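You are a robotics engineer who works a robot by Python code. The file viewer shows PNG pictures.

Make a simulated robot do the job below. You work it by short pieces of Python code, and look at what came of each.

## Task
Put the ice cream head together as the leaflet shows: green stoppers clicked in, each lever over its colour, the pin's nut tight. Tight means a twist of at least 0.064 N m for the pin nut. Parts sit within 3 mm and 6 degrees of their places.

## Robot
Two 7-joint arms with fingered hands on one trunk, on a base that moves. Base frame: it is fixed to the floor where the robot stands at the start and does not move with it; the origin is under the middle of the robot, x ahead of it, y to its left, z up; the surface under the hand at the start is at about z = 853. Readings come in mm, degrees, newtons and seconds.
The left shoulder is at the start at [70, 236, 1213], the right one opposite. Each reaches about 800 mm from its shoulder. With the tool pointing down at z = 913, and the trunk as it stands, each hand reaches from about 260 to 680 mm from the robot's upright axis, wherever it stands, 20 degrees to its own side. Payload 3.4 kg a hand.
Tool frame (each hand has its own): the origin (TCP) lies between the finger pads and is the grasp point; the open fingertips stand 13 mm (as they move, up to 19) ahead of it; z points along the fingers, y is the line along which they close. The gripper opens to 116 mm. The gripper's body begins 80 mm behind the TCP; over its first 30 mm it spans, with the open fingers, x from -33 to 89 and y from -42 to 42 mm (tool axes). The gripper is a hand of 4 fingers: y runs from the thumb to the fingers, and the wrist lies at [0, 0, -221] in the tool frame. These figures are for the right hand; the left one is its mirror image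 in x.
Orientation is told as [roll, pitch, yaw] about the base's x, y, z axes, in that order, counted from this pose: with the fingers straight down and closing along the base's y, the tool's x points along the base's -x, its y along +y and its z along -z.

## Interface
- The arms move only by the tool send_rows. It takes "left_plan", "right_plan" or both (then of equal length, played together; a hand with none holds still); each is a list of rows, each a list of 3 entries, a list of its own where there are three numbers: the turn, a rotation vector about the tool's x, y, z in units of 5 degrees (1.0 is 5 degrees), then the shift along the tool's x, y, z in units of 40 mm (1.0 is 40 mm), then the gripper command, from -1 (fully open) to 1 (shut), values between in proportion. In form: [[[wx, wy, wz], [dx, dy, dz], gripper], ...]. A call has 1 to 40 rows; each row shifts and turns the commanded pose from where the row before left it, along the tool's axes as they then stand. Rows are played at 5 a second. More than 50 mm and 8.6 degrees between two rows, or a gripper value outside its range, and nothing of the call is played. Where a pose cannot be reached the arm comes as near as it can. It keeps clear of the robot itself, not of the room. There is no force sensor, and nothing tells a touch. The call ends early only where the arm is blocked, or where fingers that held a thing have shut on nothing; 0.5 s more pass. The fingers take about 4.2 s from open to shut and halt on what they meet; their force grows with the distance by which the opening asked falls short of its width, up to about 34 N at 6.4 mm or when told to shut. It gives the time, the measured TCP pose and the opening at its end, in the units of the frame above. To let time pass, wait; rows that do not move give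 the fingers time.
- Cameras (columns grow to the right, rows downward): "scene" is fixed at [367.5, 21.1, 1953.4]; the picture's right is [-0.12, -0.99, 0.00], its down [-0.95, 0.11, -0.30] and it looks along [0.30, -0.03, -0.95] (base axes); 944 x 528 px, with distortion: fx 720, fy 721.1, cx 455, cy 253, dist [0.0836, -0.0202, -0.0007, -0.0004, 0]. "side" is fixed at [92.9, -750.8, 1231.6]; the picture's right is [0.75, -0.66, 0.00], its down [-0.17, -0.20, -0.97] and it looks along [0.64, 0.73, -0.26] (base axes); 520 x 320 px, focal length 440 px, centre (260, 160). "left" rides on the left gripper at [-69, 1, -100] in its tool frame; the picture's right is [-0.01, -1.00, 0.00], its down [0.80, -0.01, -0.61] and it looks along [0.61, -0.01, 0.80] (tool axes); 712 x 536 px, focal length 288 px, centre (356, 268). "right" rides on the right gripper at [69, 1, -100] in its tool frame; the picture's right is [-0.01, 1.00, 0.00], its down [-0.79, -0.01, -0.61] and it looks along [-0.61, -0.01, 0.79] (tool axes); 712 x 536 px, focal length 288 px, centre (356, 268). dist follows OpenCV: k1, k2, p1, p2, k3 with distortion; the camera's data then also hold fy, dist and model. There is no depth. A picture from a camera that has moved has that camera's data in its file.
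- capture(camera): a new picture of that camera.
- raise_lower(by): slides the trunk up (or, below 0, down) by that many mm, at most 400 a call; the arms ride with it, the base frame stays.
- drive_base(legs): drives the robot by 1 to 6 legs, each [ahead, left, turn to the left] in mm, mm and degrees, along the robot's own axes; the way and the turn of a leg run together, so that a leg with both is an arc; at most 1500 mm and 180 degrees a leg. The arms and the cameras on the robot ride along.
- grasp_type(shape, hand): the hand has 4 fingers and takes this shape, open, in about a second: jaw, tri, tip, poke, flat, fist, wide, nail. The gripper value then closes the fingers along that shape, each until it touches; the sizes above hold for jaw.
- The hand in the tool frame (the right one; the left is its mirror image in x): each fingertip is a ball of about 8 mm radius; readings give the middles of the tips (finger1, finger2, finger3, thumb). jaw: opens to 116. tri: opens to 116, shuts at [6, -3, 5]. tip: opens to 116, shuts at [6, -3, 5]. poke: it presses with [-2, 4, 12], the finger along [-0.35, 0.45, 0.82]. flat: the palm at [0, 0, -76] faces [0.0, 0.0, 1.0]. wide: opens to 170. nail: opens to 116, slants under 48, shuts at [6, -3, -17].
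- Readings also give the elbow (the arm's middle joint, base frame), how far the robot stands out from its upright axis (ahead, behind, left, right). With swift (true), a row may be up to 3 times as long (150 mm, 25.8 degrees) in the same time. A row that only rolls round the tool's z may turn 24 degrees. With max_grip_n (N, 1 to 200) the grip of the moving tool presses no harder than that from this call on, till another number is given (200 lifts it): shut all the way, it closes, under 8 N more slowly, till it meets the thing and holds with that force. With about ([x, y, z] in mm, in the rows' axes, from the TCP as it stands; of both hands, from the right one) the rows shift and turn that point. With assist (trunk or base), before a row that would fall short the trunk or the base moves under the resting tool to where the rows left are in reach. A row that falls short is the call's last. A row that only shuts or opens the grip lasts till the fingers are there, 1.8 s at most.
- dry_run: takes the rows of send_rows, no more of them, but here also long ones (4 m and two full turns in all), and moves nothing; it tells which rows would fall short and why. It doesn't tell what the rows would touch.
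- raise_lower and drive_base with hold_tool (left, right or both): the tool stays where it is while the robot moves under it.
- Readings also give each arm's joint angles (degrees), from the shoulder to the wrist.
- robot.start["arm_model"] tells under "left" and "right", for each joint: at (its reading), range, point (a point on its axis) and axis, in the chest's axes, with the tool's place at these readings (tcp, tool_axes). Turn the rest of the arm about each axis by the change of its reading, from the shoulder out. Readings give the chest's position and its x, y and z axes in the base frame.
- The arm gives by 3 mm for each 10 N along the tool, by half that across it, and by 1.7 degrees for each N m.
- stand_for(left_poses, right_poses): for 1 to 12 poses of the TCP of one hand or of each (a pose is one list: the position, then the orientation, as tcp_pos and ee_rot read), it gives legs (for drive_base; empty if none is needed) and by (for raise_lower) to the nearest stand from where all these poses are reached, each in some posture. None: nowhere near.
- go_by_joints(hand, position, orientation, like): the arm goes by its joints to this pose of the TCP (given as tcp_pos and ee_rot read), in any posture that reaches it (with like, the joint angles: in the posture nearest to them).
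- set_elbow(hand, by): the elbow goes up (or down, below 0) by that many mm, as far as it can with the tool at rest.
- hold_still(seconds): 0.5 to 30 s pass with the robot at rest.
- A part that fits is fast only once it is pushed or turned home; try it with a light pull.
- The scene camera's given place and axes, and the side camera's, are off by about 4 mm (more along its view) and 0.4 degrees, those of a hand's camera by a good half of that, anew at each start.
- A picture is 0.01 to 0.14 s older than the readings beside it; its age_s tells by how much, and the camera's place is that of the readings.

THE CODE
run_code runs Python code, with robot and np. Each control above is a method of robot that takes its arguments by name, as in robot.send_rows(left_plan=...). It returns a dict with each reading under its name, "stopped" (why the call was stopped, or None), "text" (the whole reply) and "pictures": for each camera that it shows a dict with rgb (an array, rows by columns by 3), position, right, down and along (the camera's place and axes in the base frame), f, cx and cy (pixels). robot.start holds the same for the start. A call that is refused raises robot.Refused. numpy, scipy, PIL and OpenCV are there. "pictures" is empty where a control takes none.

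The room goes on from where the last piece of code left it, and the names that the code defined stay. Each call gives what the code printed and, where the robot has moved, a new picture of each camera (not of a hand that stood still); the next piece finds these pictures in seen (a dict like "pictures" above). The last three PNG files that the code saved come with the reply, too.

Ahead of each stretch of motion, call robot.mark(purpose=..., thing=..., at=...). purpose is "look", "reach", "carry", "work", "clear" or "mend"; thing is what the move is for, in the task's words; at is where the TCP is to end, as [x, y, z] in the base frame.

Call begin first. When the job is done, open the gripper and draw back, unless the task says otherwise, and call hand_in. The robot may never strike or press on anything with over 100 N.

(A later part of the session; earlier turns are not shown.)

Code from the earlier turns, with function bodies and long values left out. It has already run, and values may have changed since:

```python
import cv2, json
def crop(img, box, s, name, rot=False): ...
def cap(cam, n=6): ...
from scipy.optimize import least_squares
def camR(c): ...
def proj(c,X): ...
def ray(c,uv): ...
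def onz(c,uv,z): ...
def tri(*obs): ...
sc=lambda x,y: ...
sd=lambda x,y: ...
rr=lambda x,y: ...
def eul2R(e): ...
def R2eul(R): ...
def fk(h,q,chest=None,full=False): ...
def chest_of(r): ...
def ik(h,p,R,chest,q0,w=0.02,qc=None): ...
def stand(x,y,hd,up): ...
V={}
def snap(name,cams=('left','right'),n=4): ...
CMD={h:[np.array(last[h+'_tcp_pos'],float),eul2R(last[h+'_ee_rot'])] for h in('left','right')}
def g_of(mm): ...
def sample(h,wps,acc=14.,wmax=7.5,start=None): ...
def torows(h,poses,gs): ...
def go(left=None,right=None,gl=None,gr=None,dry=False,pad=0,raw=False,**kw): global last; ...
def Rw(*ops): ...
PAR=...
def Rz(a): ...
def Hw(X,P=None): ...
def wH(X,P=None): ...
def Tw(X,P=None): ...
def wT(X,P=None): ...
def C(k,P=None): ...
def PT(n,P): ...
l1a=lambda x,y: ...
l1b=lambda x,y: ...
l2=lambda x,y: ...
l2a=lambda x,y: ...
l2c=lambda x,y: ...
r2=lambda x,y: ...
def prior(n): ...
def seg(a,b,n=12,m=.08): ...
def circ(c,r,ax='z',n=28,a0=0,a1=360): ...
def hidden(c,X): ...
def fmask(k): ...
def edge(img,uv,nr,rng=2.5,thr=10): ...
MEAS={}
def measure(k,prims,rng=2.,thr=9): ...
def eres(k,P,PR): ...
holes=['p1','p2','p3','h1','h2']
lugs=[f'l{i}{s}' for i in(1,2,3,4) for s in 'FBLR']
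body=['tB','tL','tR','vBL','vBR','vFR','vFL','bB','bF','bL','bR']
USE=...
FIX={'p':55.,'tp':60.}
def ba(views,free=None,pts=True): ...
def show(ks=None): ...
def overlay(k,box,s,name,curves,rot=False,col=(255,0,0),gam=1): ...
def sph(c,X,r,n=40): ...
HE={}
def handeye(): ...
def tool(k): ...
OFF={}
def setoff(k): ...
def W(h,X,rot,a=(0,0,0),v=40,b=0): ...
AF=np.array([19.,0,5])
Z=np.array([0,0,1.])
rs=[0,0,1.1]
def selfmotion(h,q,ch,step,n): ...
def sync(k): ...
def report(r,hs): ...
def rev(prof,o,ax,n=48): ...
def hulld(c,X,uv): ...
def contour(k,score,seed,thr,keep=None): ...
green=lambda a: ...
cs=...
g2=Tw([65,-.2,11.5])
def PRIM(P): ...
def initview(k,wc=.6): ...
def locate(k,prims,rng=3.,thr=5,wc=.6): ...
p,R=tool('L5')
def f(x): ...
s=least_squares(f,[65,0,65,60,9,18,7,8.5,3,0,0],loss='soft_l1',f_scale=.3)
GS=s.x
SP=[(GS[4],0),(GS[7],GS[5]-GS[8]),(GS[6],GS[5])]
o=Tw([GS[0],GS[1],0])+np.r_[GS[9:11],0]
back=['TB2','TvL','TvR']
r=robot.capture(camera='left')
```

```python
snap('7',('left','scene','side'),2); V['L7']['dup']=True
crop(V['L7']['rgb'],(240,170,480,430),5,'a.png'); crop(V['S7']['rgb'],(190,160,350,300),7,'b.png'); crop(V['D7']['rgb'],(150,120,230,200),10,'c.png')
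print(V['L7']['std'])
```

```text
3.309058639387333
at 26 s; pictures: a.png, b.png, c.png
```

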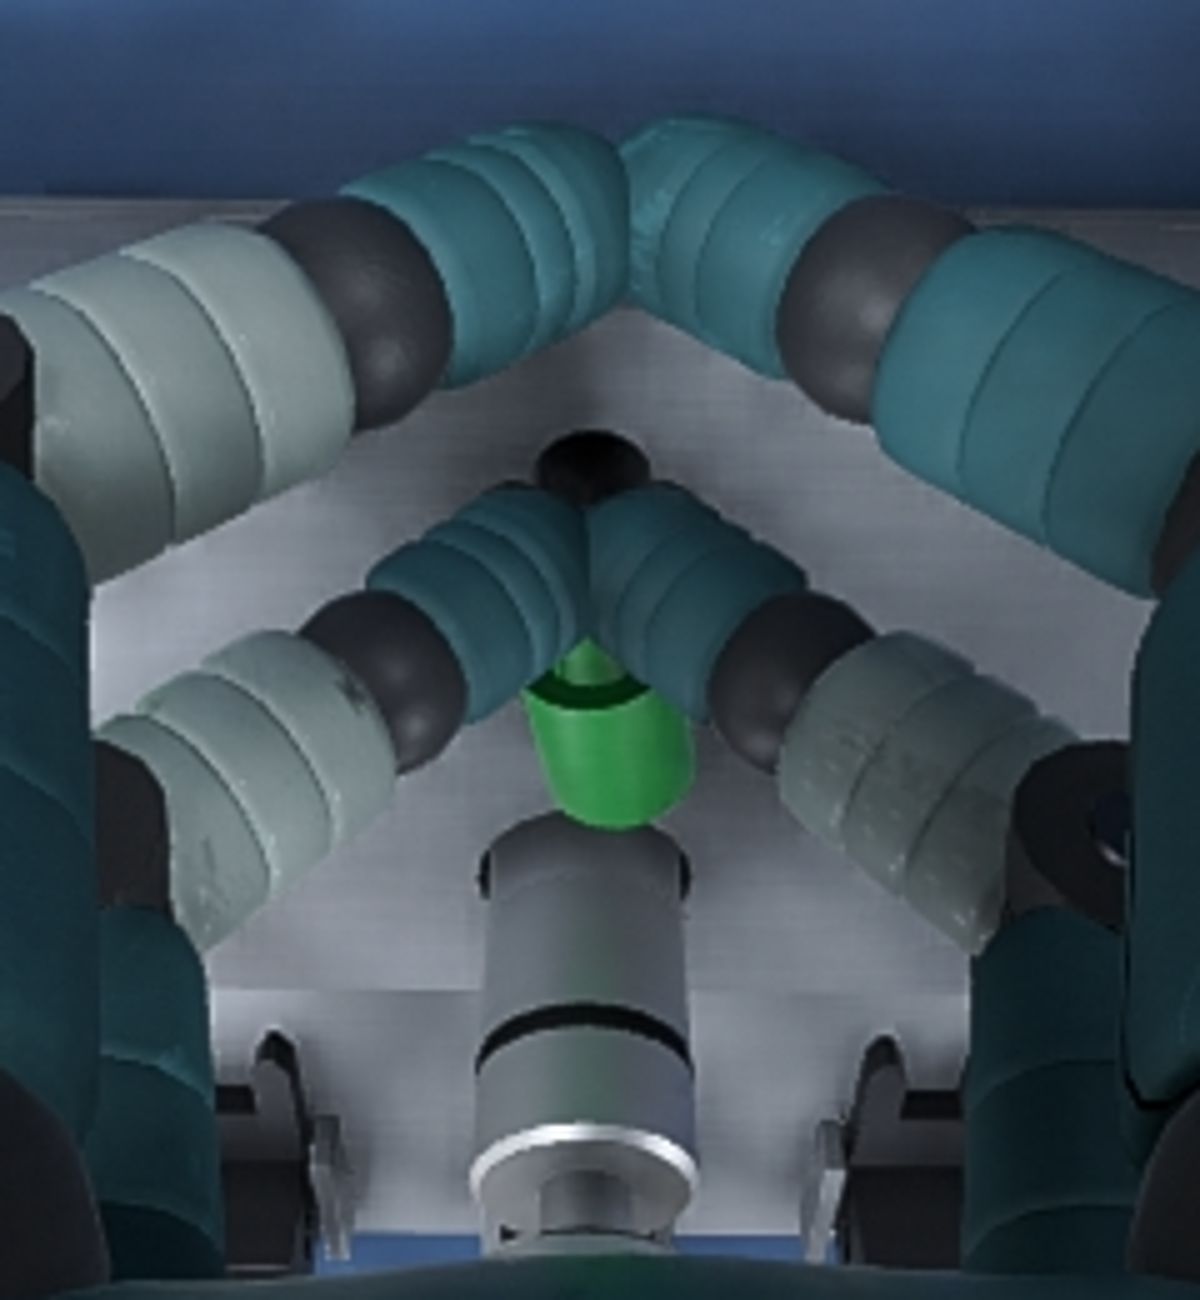

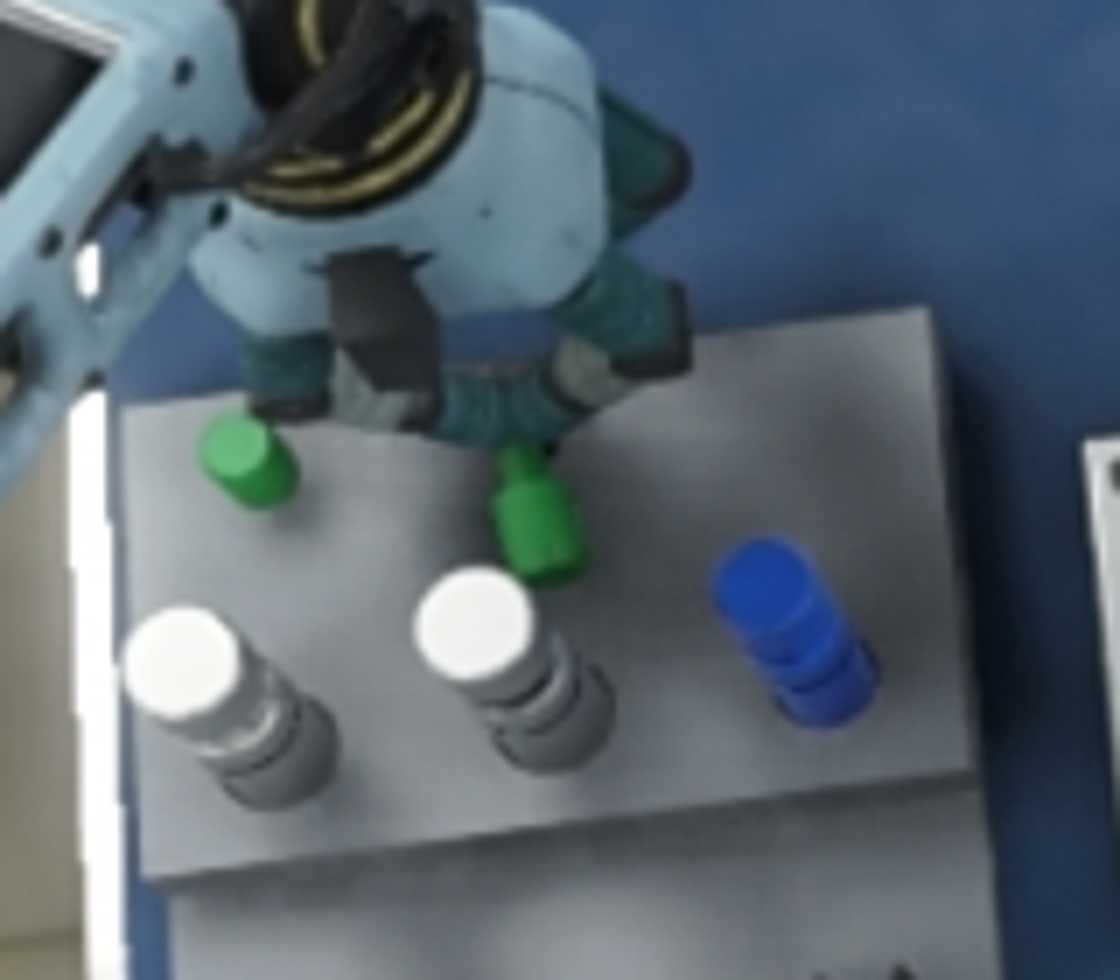

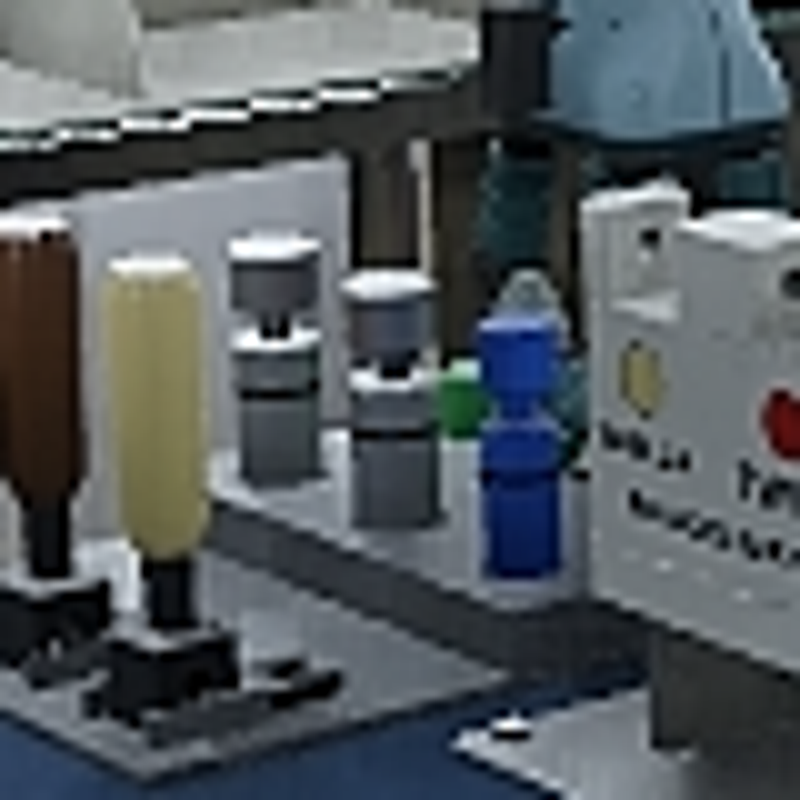

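```python
SP=[(8.4,0),(8.4,17.5),(7.0,20)]
g1=Tw([65,60,11.5]); w=W('left',g1,rs,AF,10)
robot.mark(purpose="reach", thing="second green stopper", at=w[0].tolist())
go(gl=26)
go(left=[W('left',g2+Z*32,rs,AF,20,10),W('left',g1+Z*32,rs,AF,30,10),w])
snap('8',('left','scene')); locate('L8',back+['bL','bB'],wc=1); setoff('L8')
p,R=tool('L8'); print('pinch in tray',wT(p+R@AF))
def fitup(k,o,prof=SP,score=green,thr=12,keep=None):
    c=C(k); uv=contour(k,score,proj(c,o+Z*12),thr,keep)
    s=least_squares(lambda x:hulld(c,rev(prof,o+np.r_[x[:2],0],Z),uv)-x[2],[0,0,0],loss='soft_l1',f_scale=.3); return o+np.r_[s.x[:2],0],s.x[2],np.median(np.abs(s.fun))
o,b,e=fitup('L8',Tw([65,60,0])); print('stopper in tool',R.T@(o-p),b,e)
p5,R5=tool('L5'); o5,b,e=fitup('L5',Tw([65,0,0])); print('earlier one',R5.T@(o5-p5),b,e)
overlay('L8',(250,170,470,340),6,'a.png',rev(SP,o,Z)+[sph(C('L8'),p+R@[a*19,b*21,5],8) for a in(1,-1) for b in(1,-1)]+[PRIM(PAR)['TB2']])
crop(V['S8']['rgb'],(190,160,350,300),7,'b.png')
```

```text
1 rows, clock 27.2
left tcp [803.3, 262.0, 893.4] rot [0.3, 0.0, 1.3] off [ 1.57  0.04 -0.1 ] [0.1  0.08 0.25] gap 25.5 
   tips [[-18.3, 21.4, 4.6], [18.8, 22.1, 5.0], [19.0, -20.4, 5.9], [-19.1, -21.4, 5.5]] 
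   q [71.5, 41.3, -90.7, 68.6, -98.8, 73.0, -60.0] elbow [533.3, 375.5, 1207.6] chest z 1281.3
  !! left joints allow a turn about the tool's z of: [110.0, -230.0]
9 rows, clock 29.5
left tcp [800.3, 323.2, 893.8] rot [-0.2, -0.1, 1.0] off [1.   0.73 0.51] [-0.04  0.1   0.07] gap 25.0 
   tips [[-18.3, 21.4, 4.6], [18.5, 21.0, 4.5], [19.0, -20.4, 5.9], [-19.1, -21.4, 5.5]] 
   q [70.6, 46.7, -89.2, 65.7, -96.7, 72.2, -69.0] elbow [516.2, 394.5, 1210.0] chest z 1281.3
  !! left joints allow a turn about the tool's z of: [100.0, -240.0]
L8 41 edge pts, px 0.15 [-0.32  1.06  0.93  0.01  0.09  0.06]
L8 tool [800.39 323.46 894.87] [-0.27  0.03  1.11] minus cmd [1.09 0.99 1.58] [-0.12  0.23  0.18]
pinch in tray [65.17 61.47 12.76]
stopper in tool [19.1  -0.82 17.77] 0.14244603704952 0.12806348117780034
earlier one [20.05  0.47 16.76] -0.008086656627772441 0.1717192067771738
at 29 s; pictures: scene, left, side, a.png, b.png
```

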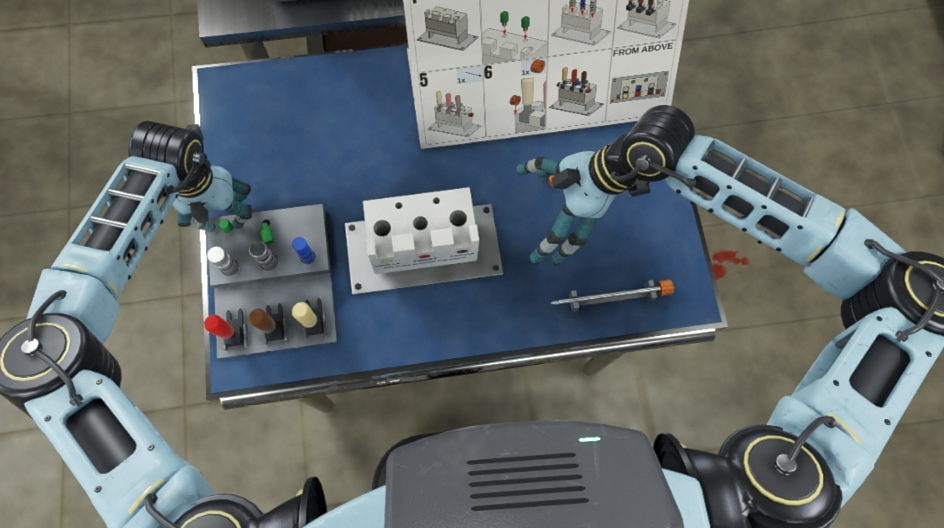

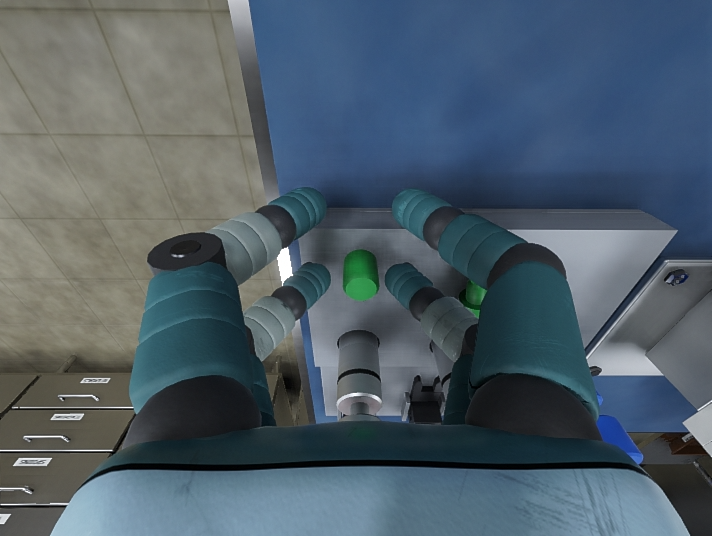

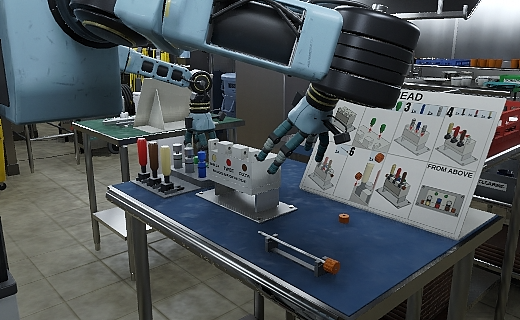

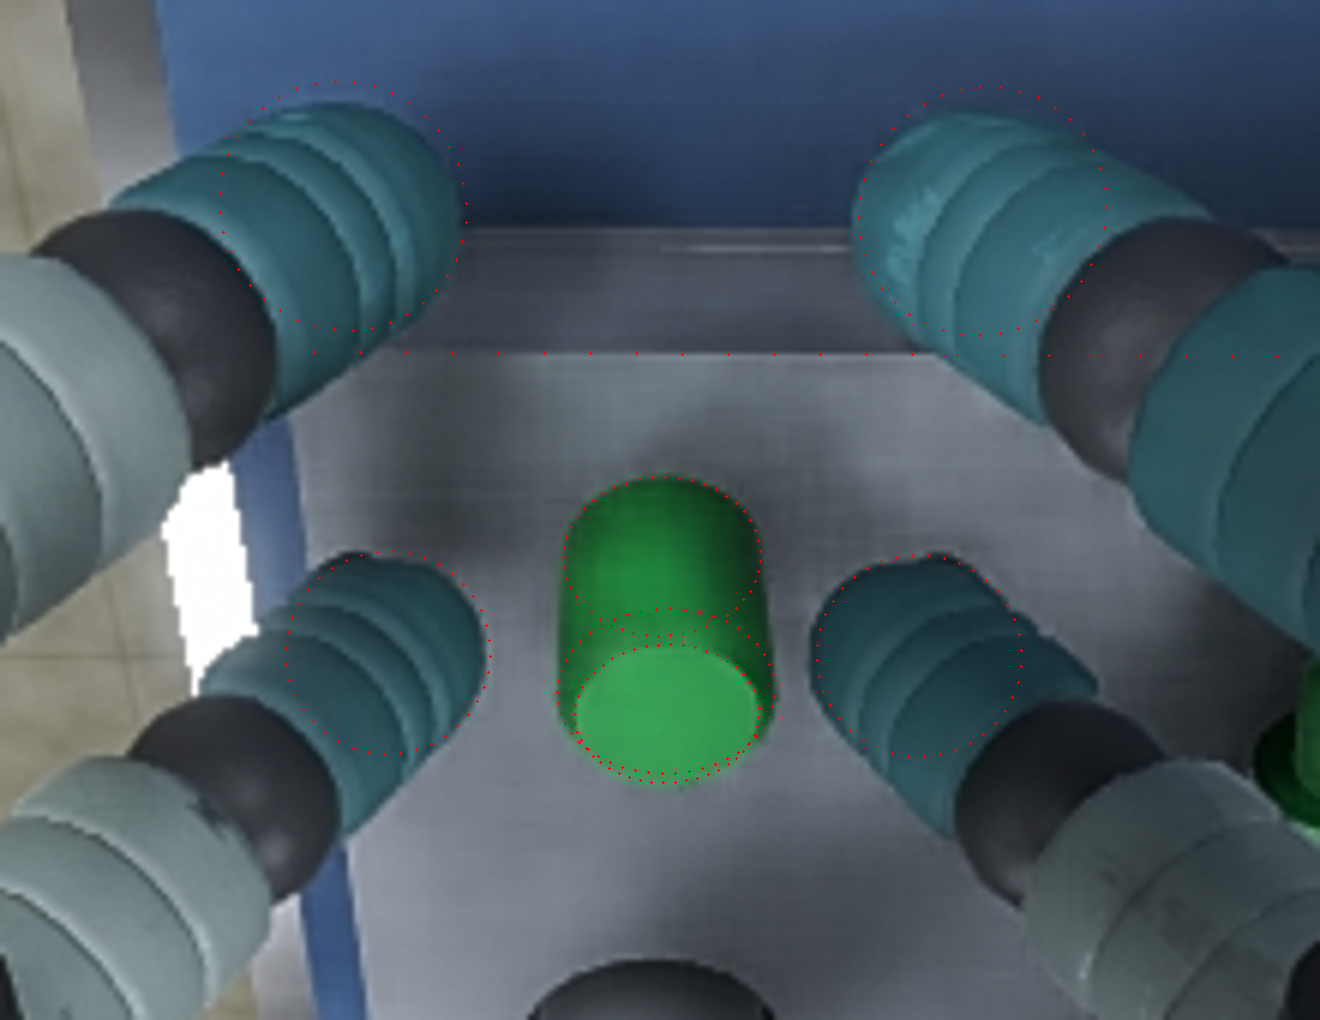

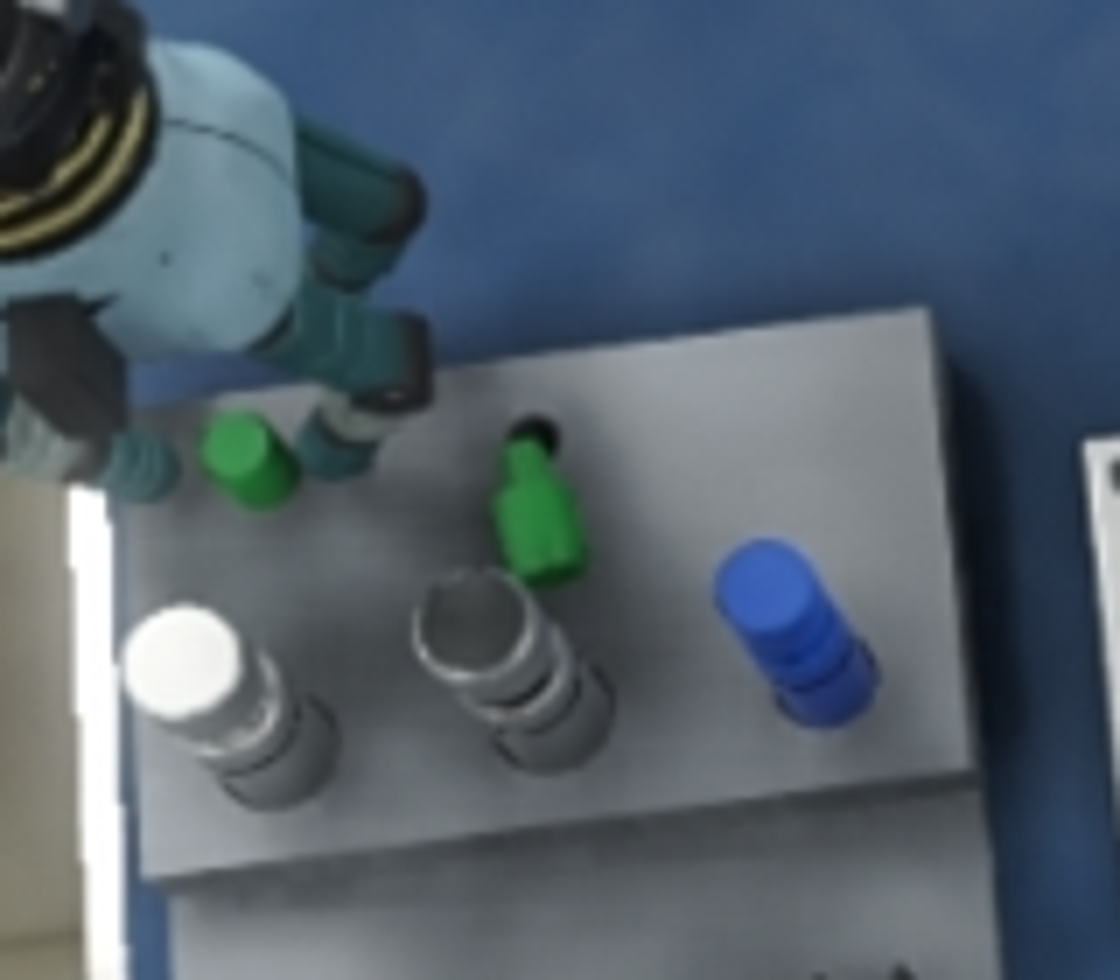

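```python
p2,R2_=tool('L2')
overlay('R2',(280,385,350,455),14,'a.png',[p2+seg([a*19,b*25,12],[a*19,b*45,-40],30)@R2_.T for a in(1,-1) for b in (1,-1)],True)
crop(V['L4']['rgb'],(220,180,360,340),8,'b.png'); crop(V['L4']['rgb'],(360,180,500,340),8,'c.png')
```

```text
at 29 s; pictures: a.png, b.png, c.png
```

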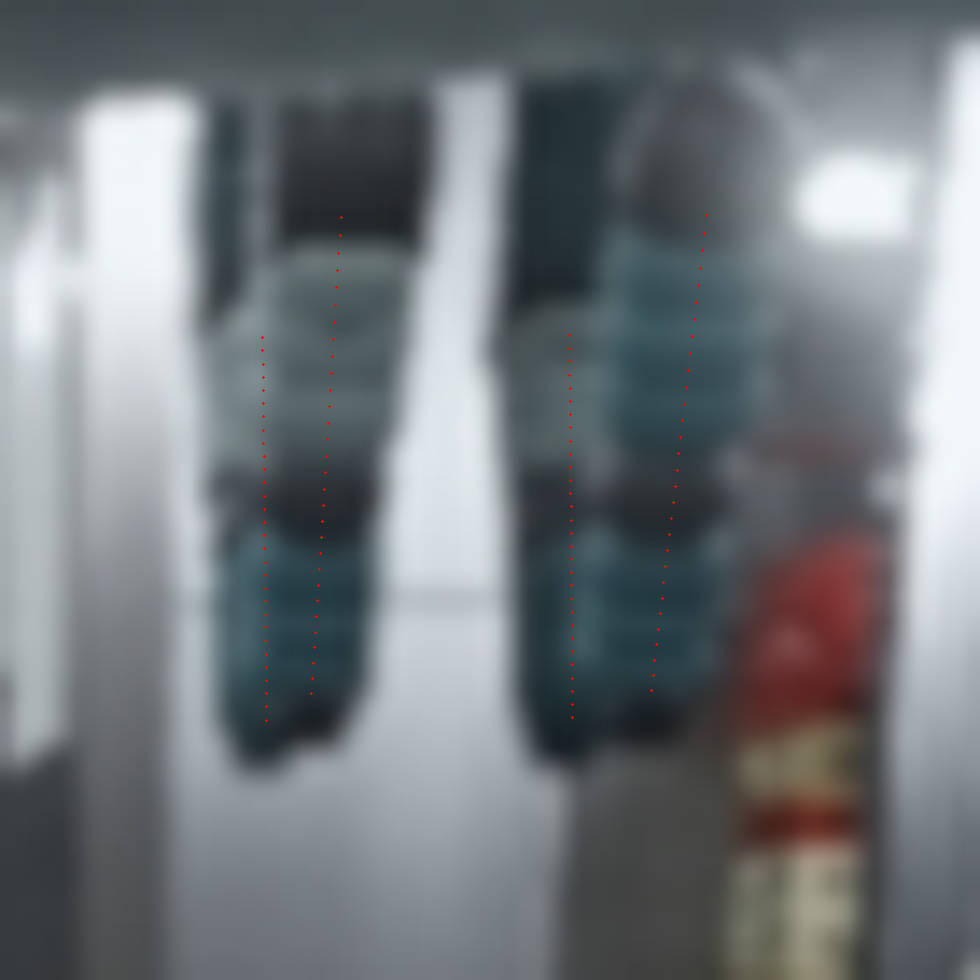

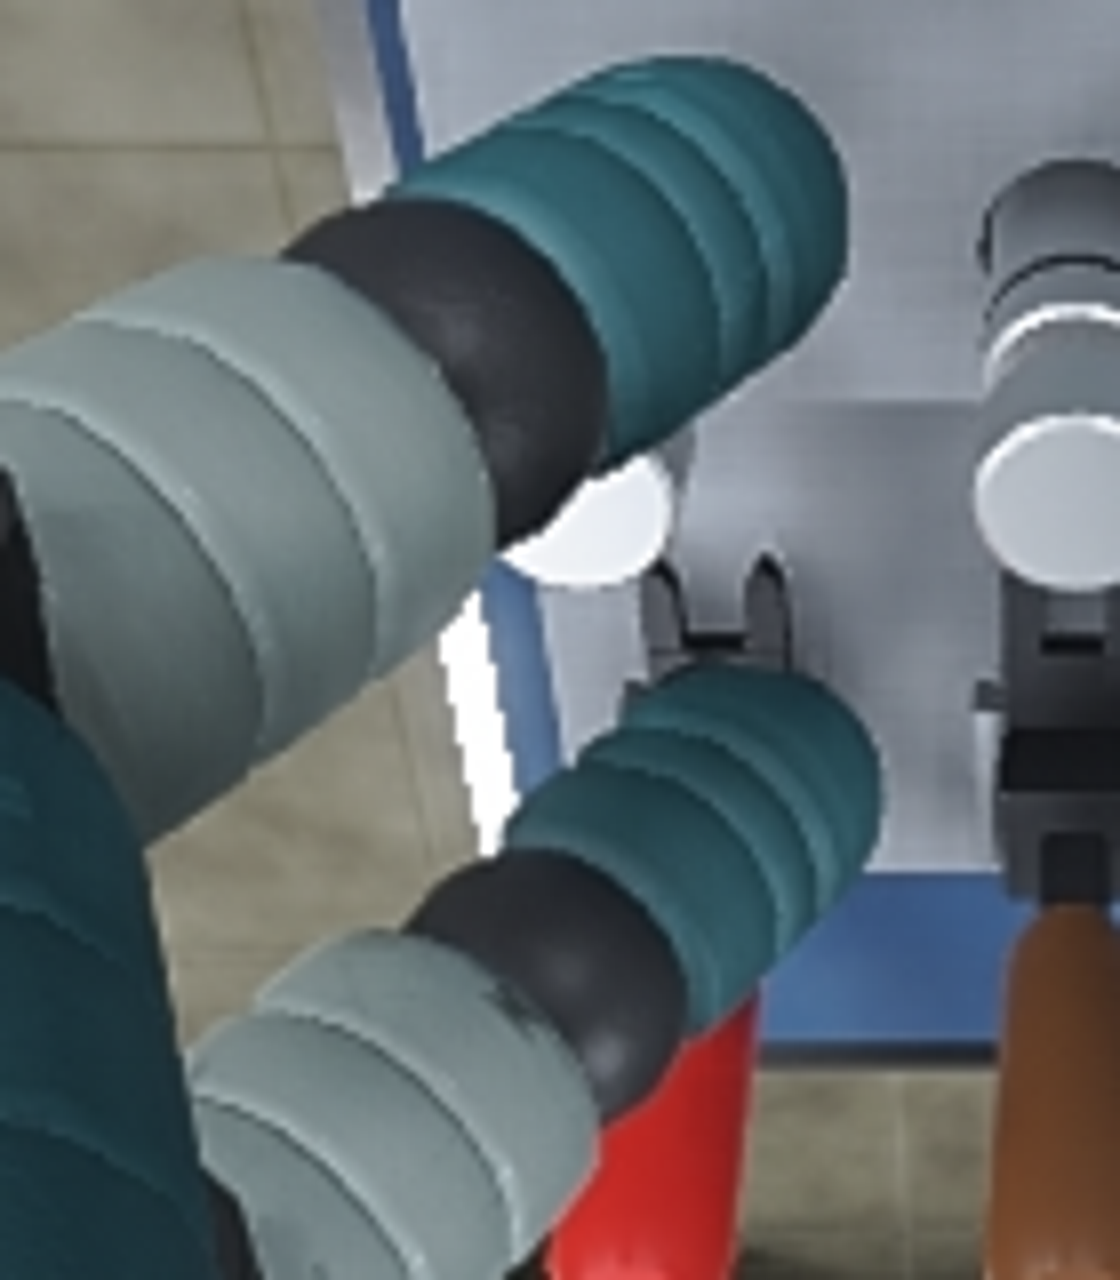

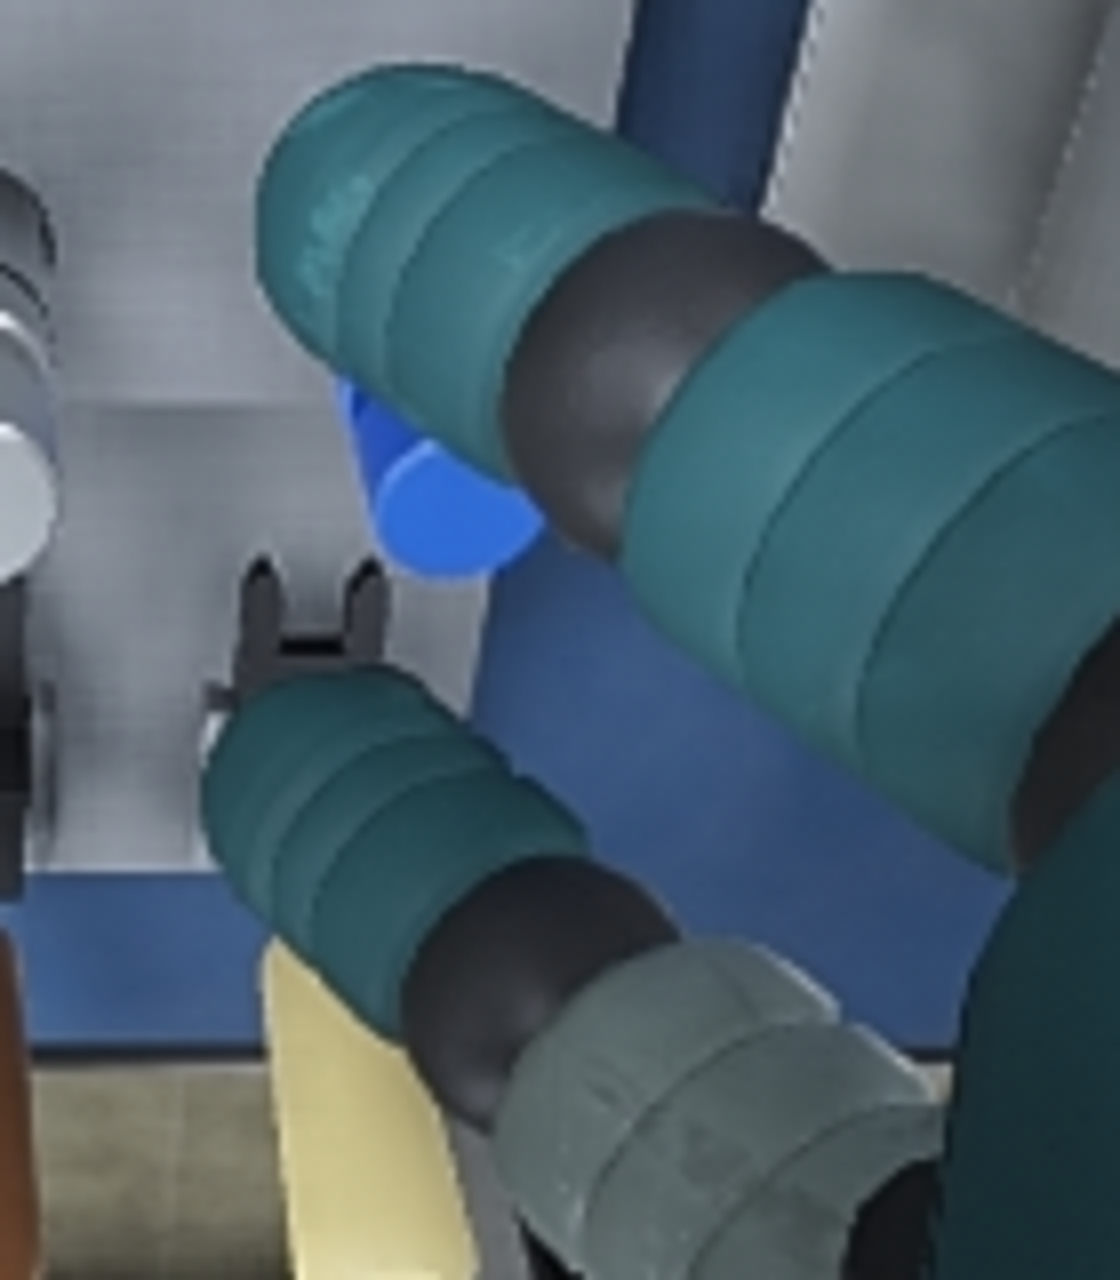

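```python
def toolcam(h,P=None):
    P=P or PAR; d=np.array([P[f'{h}{i}'] for i in range(6)]); M=cv2.Rodrigues(np.radians(d[3:]))[0]@HE[h][1]
    return dict(position=HE[h][0]+HE[h][1].T@d[:3],right=M[0],down=M[1],along=M[2],f=288.3,cx=356.,cy=268.)
A=lambda L,x0:np.array([(x0+x/8,180+y/8) for x,y in L])
arcs={(-1,1):A([(292,245),(330,213),(380,199),(440,201),(500,226),(555,275),(592,335),(607,400),(598,460),(560,510),(520,537)],220),
(1,1):A([(412,918),(450,876),(495,854),(550,851),(610,877),(660,928),(685,990),(676,1050),(648,1092),(612,1118)],220),
(-1,-1):A([(820,260),(770,222),(700,208),(630,225),(560,278),(515,345),(503,410),(522,480),(560,528),(605,553)],360),
(1,-1):A([(670,925),(630,882),(580,859),(520,860),(460,892),(418,945),(403,1005),(415,1062),(445,1105),(482,1128)],360)}
tc=toolcam('left'); print(tc['position'])
def fs(x,arcs):
    o=[]
    for (a,b),uv in arcs.items():
        X=np.array([a*19,b*x[2],x[3]])-tc['position']-[x[0],x[1],0]
        o+= [np.linalg.norm(np.cross(X,ray(tc,u)[1]))-x[4] for u in uv]
    return np.array(o)
s=least_squares(fs,[0,0,30,-15,8.5],args=(arcs,)); print(s.x,s.fun.std())
for k in('L4','L3','L8'):
    x=s.x; a2={}
    for (a,b),uv in arcs.items():
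        t=np.linspace(0,len(uv)-1,40); u=np.stack([np.interp(t,np.arange(len(uv)),uv[:,i]) for i in(0,1)],1); cc=proj(tc,np.array([a*19-x[0],b*x[2]-x[1],x[3]])); nr=u-cc; nr/=np.linalg.norm(nr,axis=1)[:,None]
        d,ok=edge(V[k]['rgb'],u,nr,1.5,5); a2[(a,b)]=(u+nr*d[:,None])[ok]
    s2=least_squares(fs,x,args=(a2,),loss='soft_l1',f_scale=.1); print(k,s2.x,s2.fun.std())
```

```text
[ -68.6     2.51 -100.78]
[ -1.69  -0.58  30.94 -10.82   7.96] 0.17353787064502443
L4 [ -1.72  -0.59  30.93 -10.92   8.11] 0.17139463827656132
L3 [ -1.62  -0.56  30.78 -11.14   8.12] 0.18263711021339912
L8 [ -1.84  -0.53  30.91 -10.77   8.13] 0.1388014403134363
at 29 s; pictures: none, as the robot has not moved
```

```python
d=HE['left'][1]@(np.array([-69.5,1.95,-100.2])-HE['left'][0]); FIX.update({f'left{i}':float(d[i]) for i in range(3)})
ba(list(USE)); show(['L1','L2','L4','L8','R2']); setoff('L8'); p,R=tool('L8')
o,b,e=fitup('L8',Tw([65,60,0])); print('stopper in tool',R.T@(o-p))
def topface(img):
    a=np.asarray(img,float)[265:330,330:390]; g=cv2.GaussianBlur(green(a),(0,0),.7); m=g>25
    cols=np.where(m[25:].any(0))[0]; c=int(cols.mean()); pr=g[:,c-2:c+3].mean(1); i=np.where(pr>pr.max()*.5)[0][-1]
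    return round(330.5+cols.mean(),1), round(265.5+i+(pr[i]-pr.max()*.5)/(pr[i]-pr[min(i+1,64)]+1e-6),2)
print(topface(V['L8']['rgb']))
r=go(left=[W('left',o+Z*11.5,R,[18.7,0,5],10)],gl=20); t0=topface(r['pictures']['left']['rgb']); print(t0)
r=go(gl=0,max_grip_n=4); ims=[r['pictures']['left']['rgb']]; print(topface(ims[0]))
for i in range(4):
    t=topface(ims[-1])
    if abs(t[1]-t0[1])>3.5: print('sliding, open'); go(gl=24); break
    last=robot.hold_still(seconds=.5); ims.append(robot.capture(camera='left')['pictures']['left']['rgb']); print(last['clock'],topface(ims[-1]),last['left_finger_gap'],last['left_fingertips'])
else:
    if abs(topface(ims[-1])[1]-topface(ims[-3])[1])>.5: print('creeping, open'); go(gl=24)
crop(np.hstack([np.asarray(a)[180:330,305:410] for a in ims]),(0,0,105*len(ims),150),3,'a.png')
```

```text
{'hx': 717.79, 'hy': 19.96, 'hz': 977.9, 'psi': 0.98, 'xf': -45.03, 'xb': 45.13, 'w': 78.1, 'p': 55.0, 'r1': 12.38, 'r2': 10.39, 'sx': 31.02, 'r3': 4.93, 'xl': -20.99, 'hl': 23.85, 'sw': 12.43, 'px': -32.77, 'pz': 13.31, 'r4': 3.68, 'zb': -75.19, 'pf': -59.81, 'pb': 60.07, 'pw': 119.64, 'pt': -120.04, 'tx': 718.59, 'ty': 260.0, 'tz': 876.22, 'tpsi': 1.01, 'tw': 89.96, 'tb': 85.13, 'tf': -25.02, 'tff': -134.87, 'tz2': -18.93, 'tp': 60.0, 'gx': 64.18, 'gh': 16.34, 'gr': 6.5, 'ph': 66.33, 'pr': 10.5, 'pr2': 8.5, 'lx': -108.3, 'lh': 99.78, 'lr': 9.0, 'tbot': -22.96}
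scene [ 3.16 -0.35 -1.61  0.08 -0.4  -0.27]
side [-3.12 -1.13 -1.99  0.2  -0.17  0.17]
left [-1.24 -0.11 -0.75  0.06 -0.03 -0.18]
right [-2.08  0.31  3.92  0.01  0.25 -0.2 ]
L1 301 0.18 [-0.2   0.04  0.33  0.05 -0.05  0.04]
L2 295 0.19 [ 0.87 -0.33 -0.24 -0.08 -0.05  0.  ]
L4 293 0.2 [ 0.72 -0.89 -0.35 -0.03 -0.01 -0.05]
L8 41 0.15 [-0.34  0.61  0.7   0.01  0.07  0.03]
R2 226 0.31 [ 0.15 -0.37 -0.   -0.03  0.   -0.01]
L8 tool [800.89 323.45 894.79] [-0.3   0.03  1.1 ] minus cmd [1.59 0.98 1.5 ] [-0.15  0.23  0.17]
stopper in tool [18.34 -1.09 18.59]
(np.float64(361.0), np.float64(300.42))
1 rows, clock 30.3
left tcp [799.4, 321.9, 890.2] rot [-0.2, -0.1, 1.0] off [-0.28  0.58 -1.01] [-0.04  0.1   0.07] gap 18.6 
   tips [[-19.0, 11.4, 2.2], [19.1, 16.3, 3.9], [18.6, -16.0, 3.6], [-19.8, -14.2, 2.9]] 
   q [70.3, 46.5, -89.3, 65.6, -96.8, 71.9, -68.8] elbow [515.3, 396.0, 1209.3] chest z 1281.3
  !! left joints allow a turn about the tool's z of: [100.0, -240.0]
Traceback (most recent call last):
  File "code26", line 10, in <module>
    r=go(left=[W('left',o+Z*11.5,R,[18.7,0,5],10)],gl=20); t0=topface(r['pictures']['left']['rgb']); print(t0)
                                                                      ~~~~~~~~~~~~~^^^^^^^^
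KeyError: 'left'
at 30 s; pictures: scene, left, side
```

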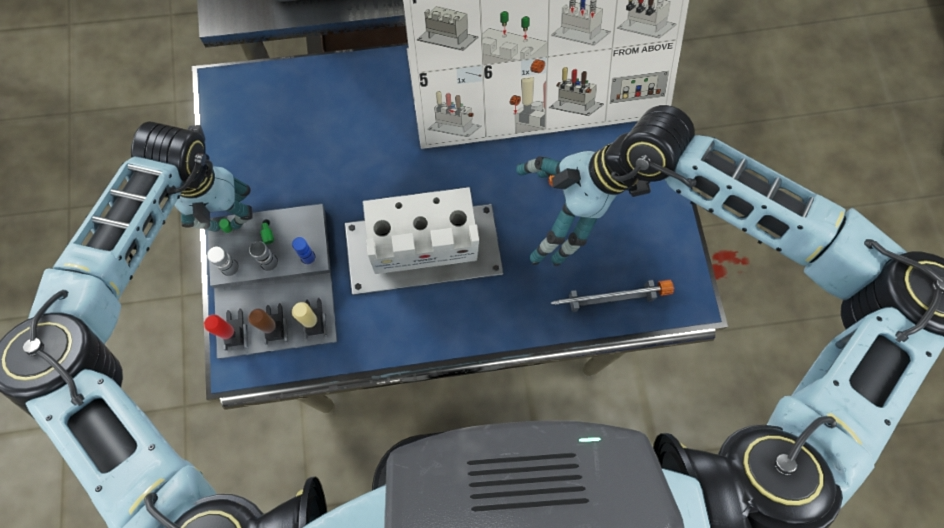

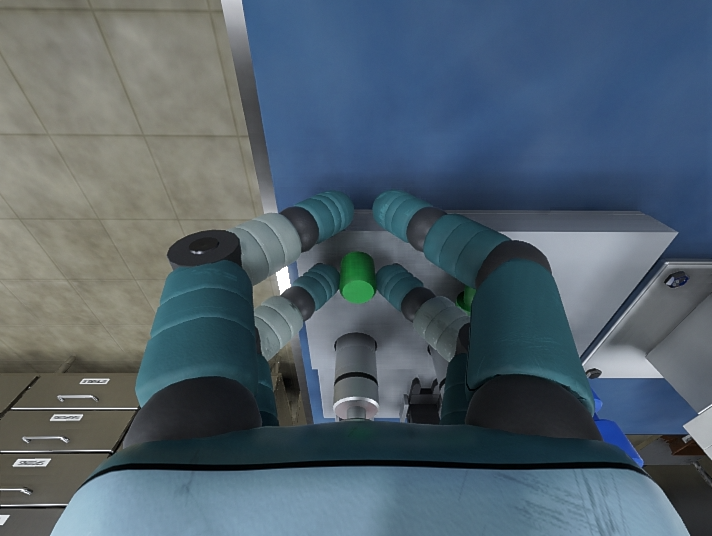

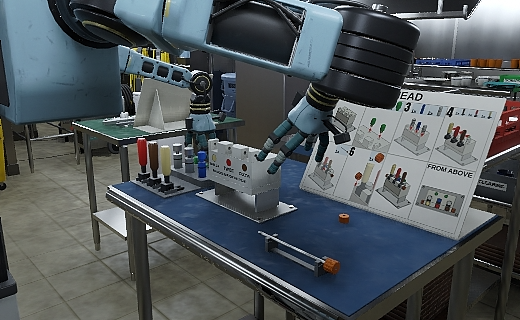

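```python
pic=lambda c='left':robot.capture(camera=c)['pictures'][c]['rgb']
ims=[pic()]; t0=topface(ims[0]); print(topface(seen['left']['rgb']),t0)
r=go(gl=0,max_grip_n=4); ims.append(pic()); print(topface(ims[-1]))
for i in range(3):
    t=topface(ims[-1])
    if abs(t[1]-t0[1])>3.5: print('sliding, open'); go(gl=24); break
    last=robot.hold_still(seconds=.5); ims.append(pic()); print(last['clock'],topface(ims[-1]),last['left_finger_gap'],last['left_fingertips'])
else:
    if abs(topface(ims[-1])[1]-topface(ims[-3])[1])>.5: print('creeping, open'); go(gl=24)
crop(np.hstack([np.asarray(a)[180:330,305:410] for a in ims]),(0,0,105*len(ims),150),3,'a.png')
```

```text
(np.float64(358.0), np.float64(303.16)) (np.float64(358.0), np.float64(303.15))
1 rows, clock 32.1
left tcp [799.9, 321.7, 891.0] rot [-0.2, -0.1, 1.0] off [ 0.22  0.38 -0.21] [-0.04  0.1   0.07] gap 4.4 
   tips [[-18.9, 6.3, 4.1], [18.8, 15.0, 4.2], [19.2, -13.9, 4.3], [-18.7, -7.3, 4.6]] 
   q [70.3, 46.4, -89.3, 65.4, -96.8, 71.8, -68.9] elbow [516.7, 393.6, 1208.4] chest z 1281.3
  !! left joints allow a turn about the tool's z of: [100.0, -240.0]
(np.float64(356.0), np.float64(305.72))
32.6 (np.float64(356.5), np.float64(305.62)) 4.2 [[-18.9, 6.3, 4.1], [18.8, 15.0, 4.2], [19.2, -13.9, 4.3], [-18.7, -7.3, 4.6]]
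33.1 (np.float64(356.5), np.float64(305.68)) 4.2 [[-18.9, 6.3, 4.1], [18.8, 15.0, 4.2], [19.2, -13.9, 4.3], [-18.7, -7.3, 4.6]]
33.6 (np.float64(356.5), np.float64(305.69)) 5.0 [[-19.4, 7.0, 3.8], [18.8, 15.0, 4.2], [19.2, -13.9, 4.3], [-18.5, -6.1, 3.8]]
at 34 s; pictures: scene, left, side, a.png
```

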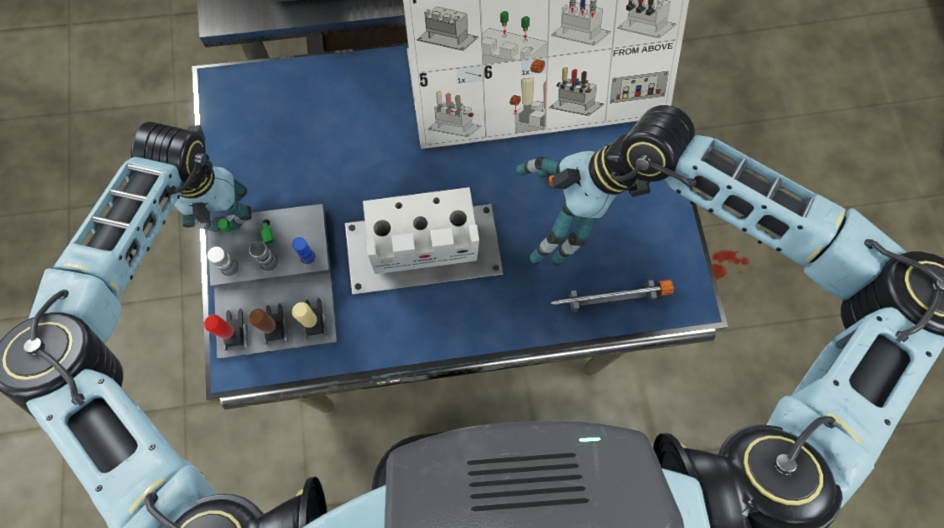

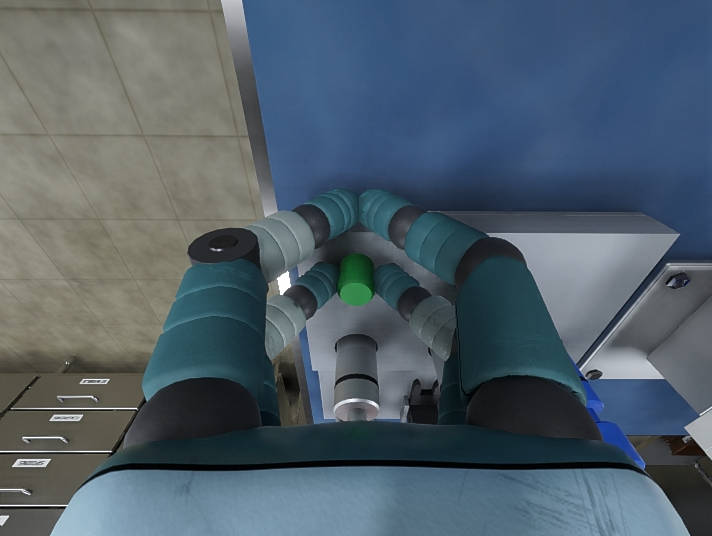

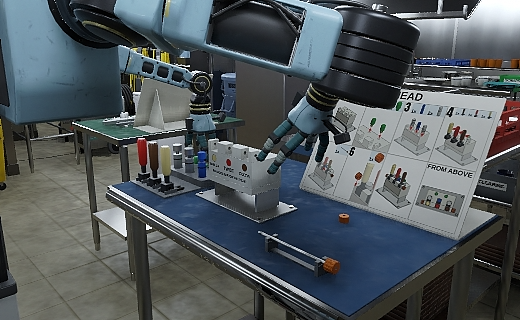

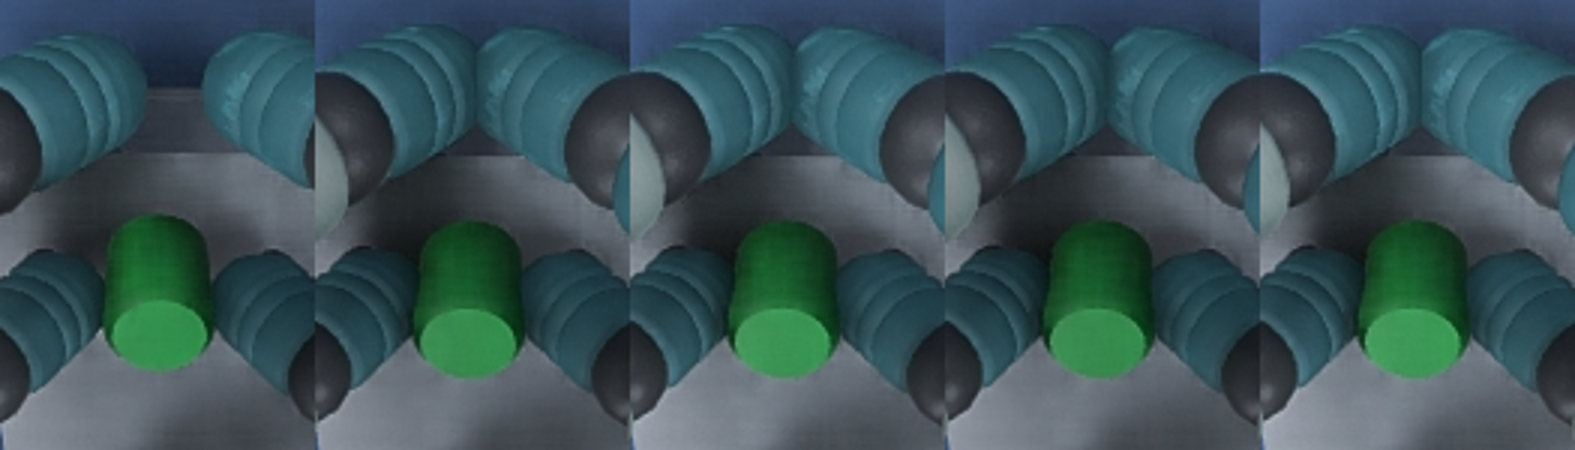

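```python
SB=np.array([19.,0,15.5])
h2=Hw([31,-27.5,0]); p0=CMD['left'][0]
w=W('left',h2+Z*23,rs,SB,14)
robot.mark(purpose="carry", thing="green stopper", at=W('left',h2,rs,SB)[0].tolist())
wp=[(p0+Z*25,None,8,6),(p0+Z*150+[0,-70,0],None,40,60),W('left',h2+Z*55,rs,SB,40,25),w]
go(left=wp,dry=True); go(left=wp)
snap('9',('left','right'),3)
locate('L9',holes+body+lugs); setoff('L9')
crop(V['L9']['rgb'],(270,180,450,330),7,'a.png'); crop(V['R9']['rgb'],(270,260,370,350),10,'b.png',True)
```

```text
18 rows every row is in reach
left fingertips at the last pose, as now bent (base frame): [[786.0, 0.0, 1011.0], [748.0, 7.0, 1010.0], [748.0, -22.0, 1011.0], [786.0, -13.0, 1011.0]]
18 rows, clock 37.8
left tcp [766.4, -8.8, 1013.8] rot [0.2, -0.4, 1.1] off [-0.27 -1.19 -1.1 ] [ 0.06 -0.17  0.17] gap 5.0 
   tips [[-19.4, 7.0, 3.8], [18.8, 15.0, 4.2], [19.2, -13.9, 4.3], [-18.5, -6.1, 3.8]] 
   q [82.8, 11.8, -88.1, 73.0, -97.3, 88.1, -27.6] elbow [590.5, 245.7, 1251.6] chest z 1283.1
  !! left joints allow a turn about the tool's z of: [140.0, -200.0]
L9 117 edge pts, px 0.3 [ 0.16  0.55  0.57 -0.09  0.02 -0.03]
L9 tool [ 766.93   -9.8  1014.81] [ 0.03 -0.49  1.06] minus cmd [ 0.26 -2.18 -0.09] [-0.11 -0.26  0.13]
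at 38 s; pictures: scene, left, side, a.png, b.png
```

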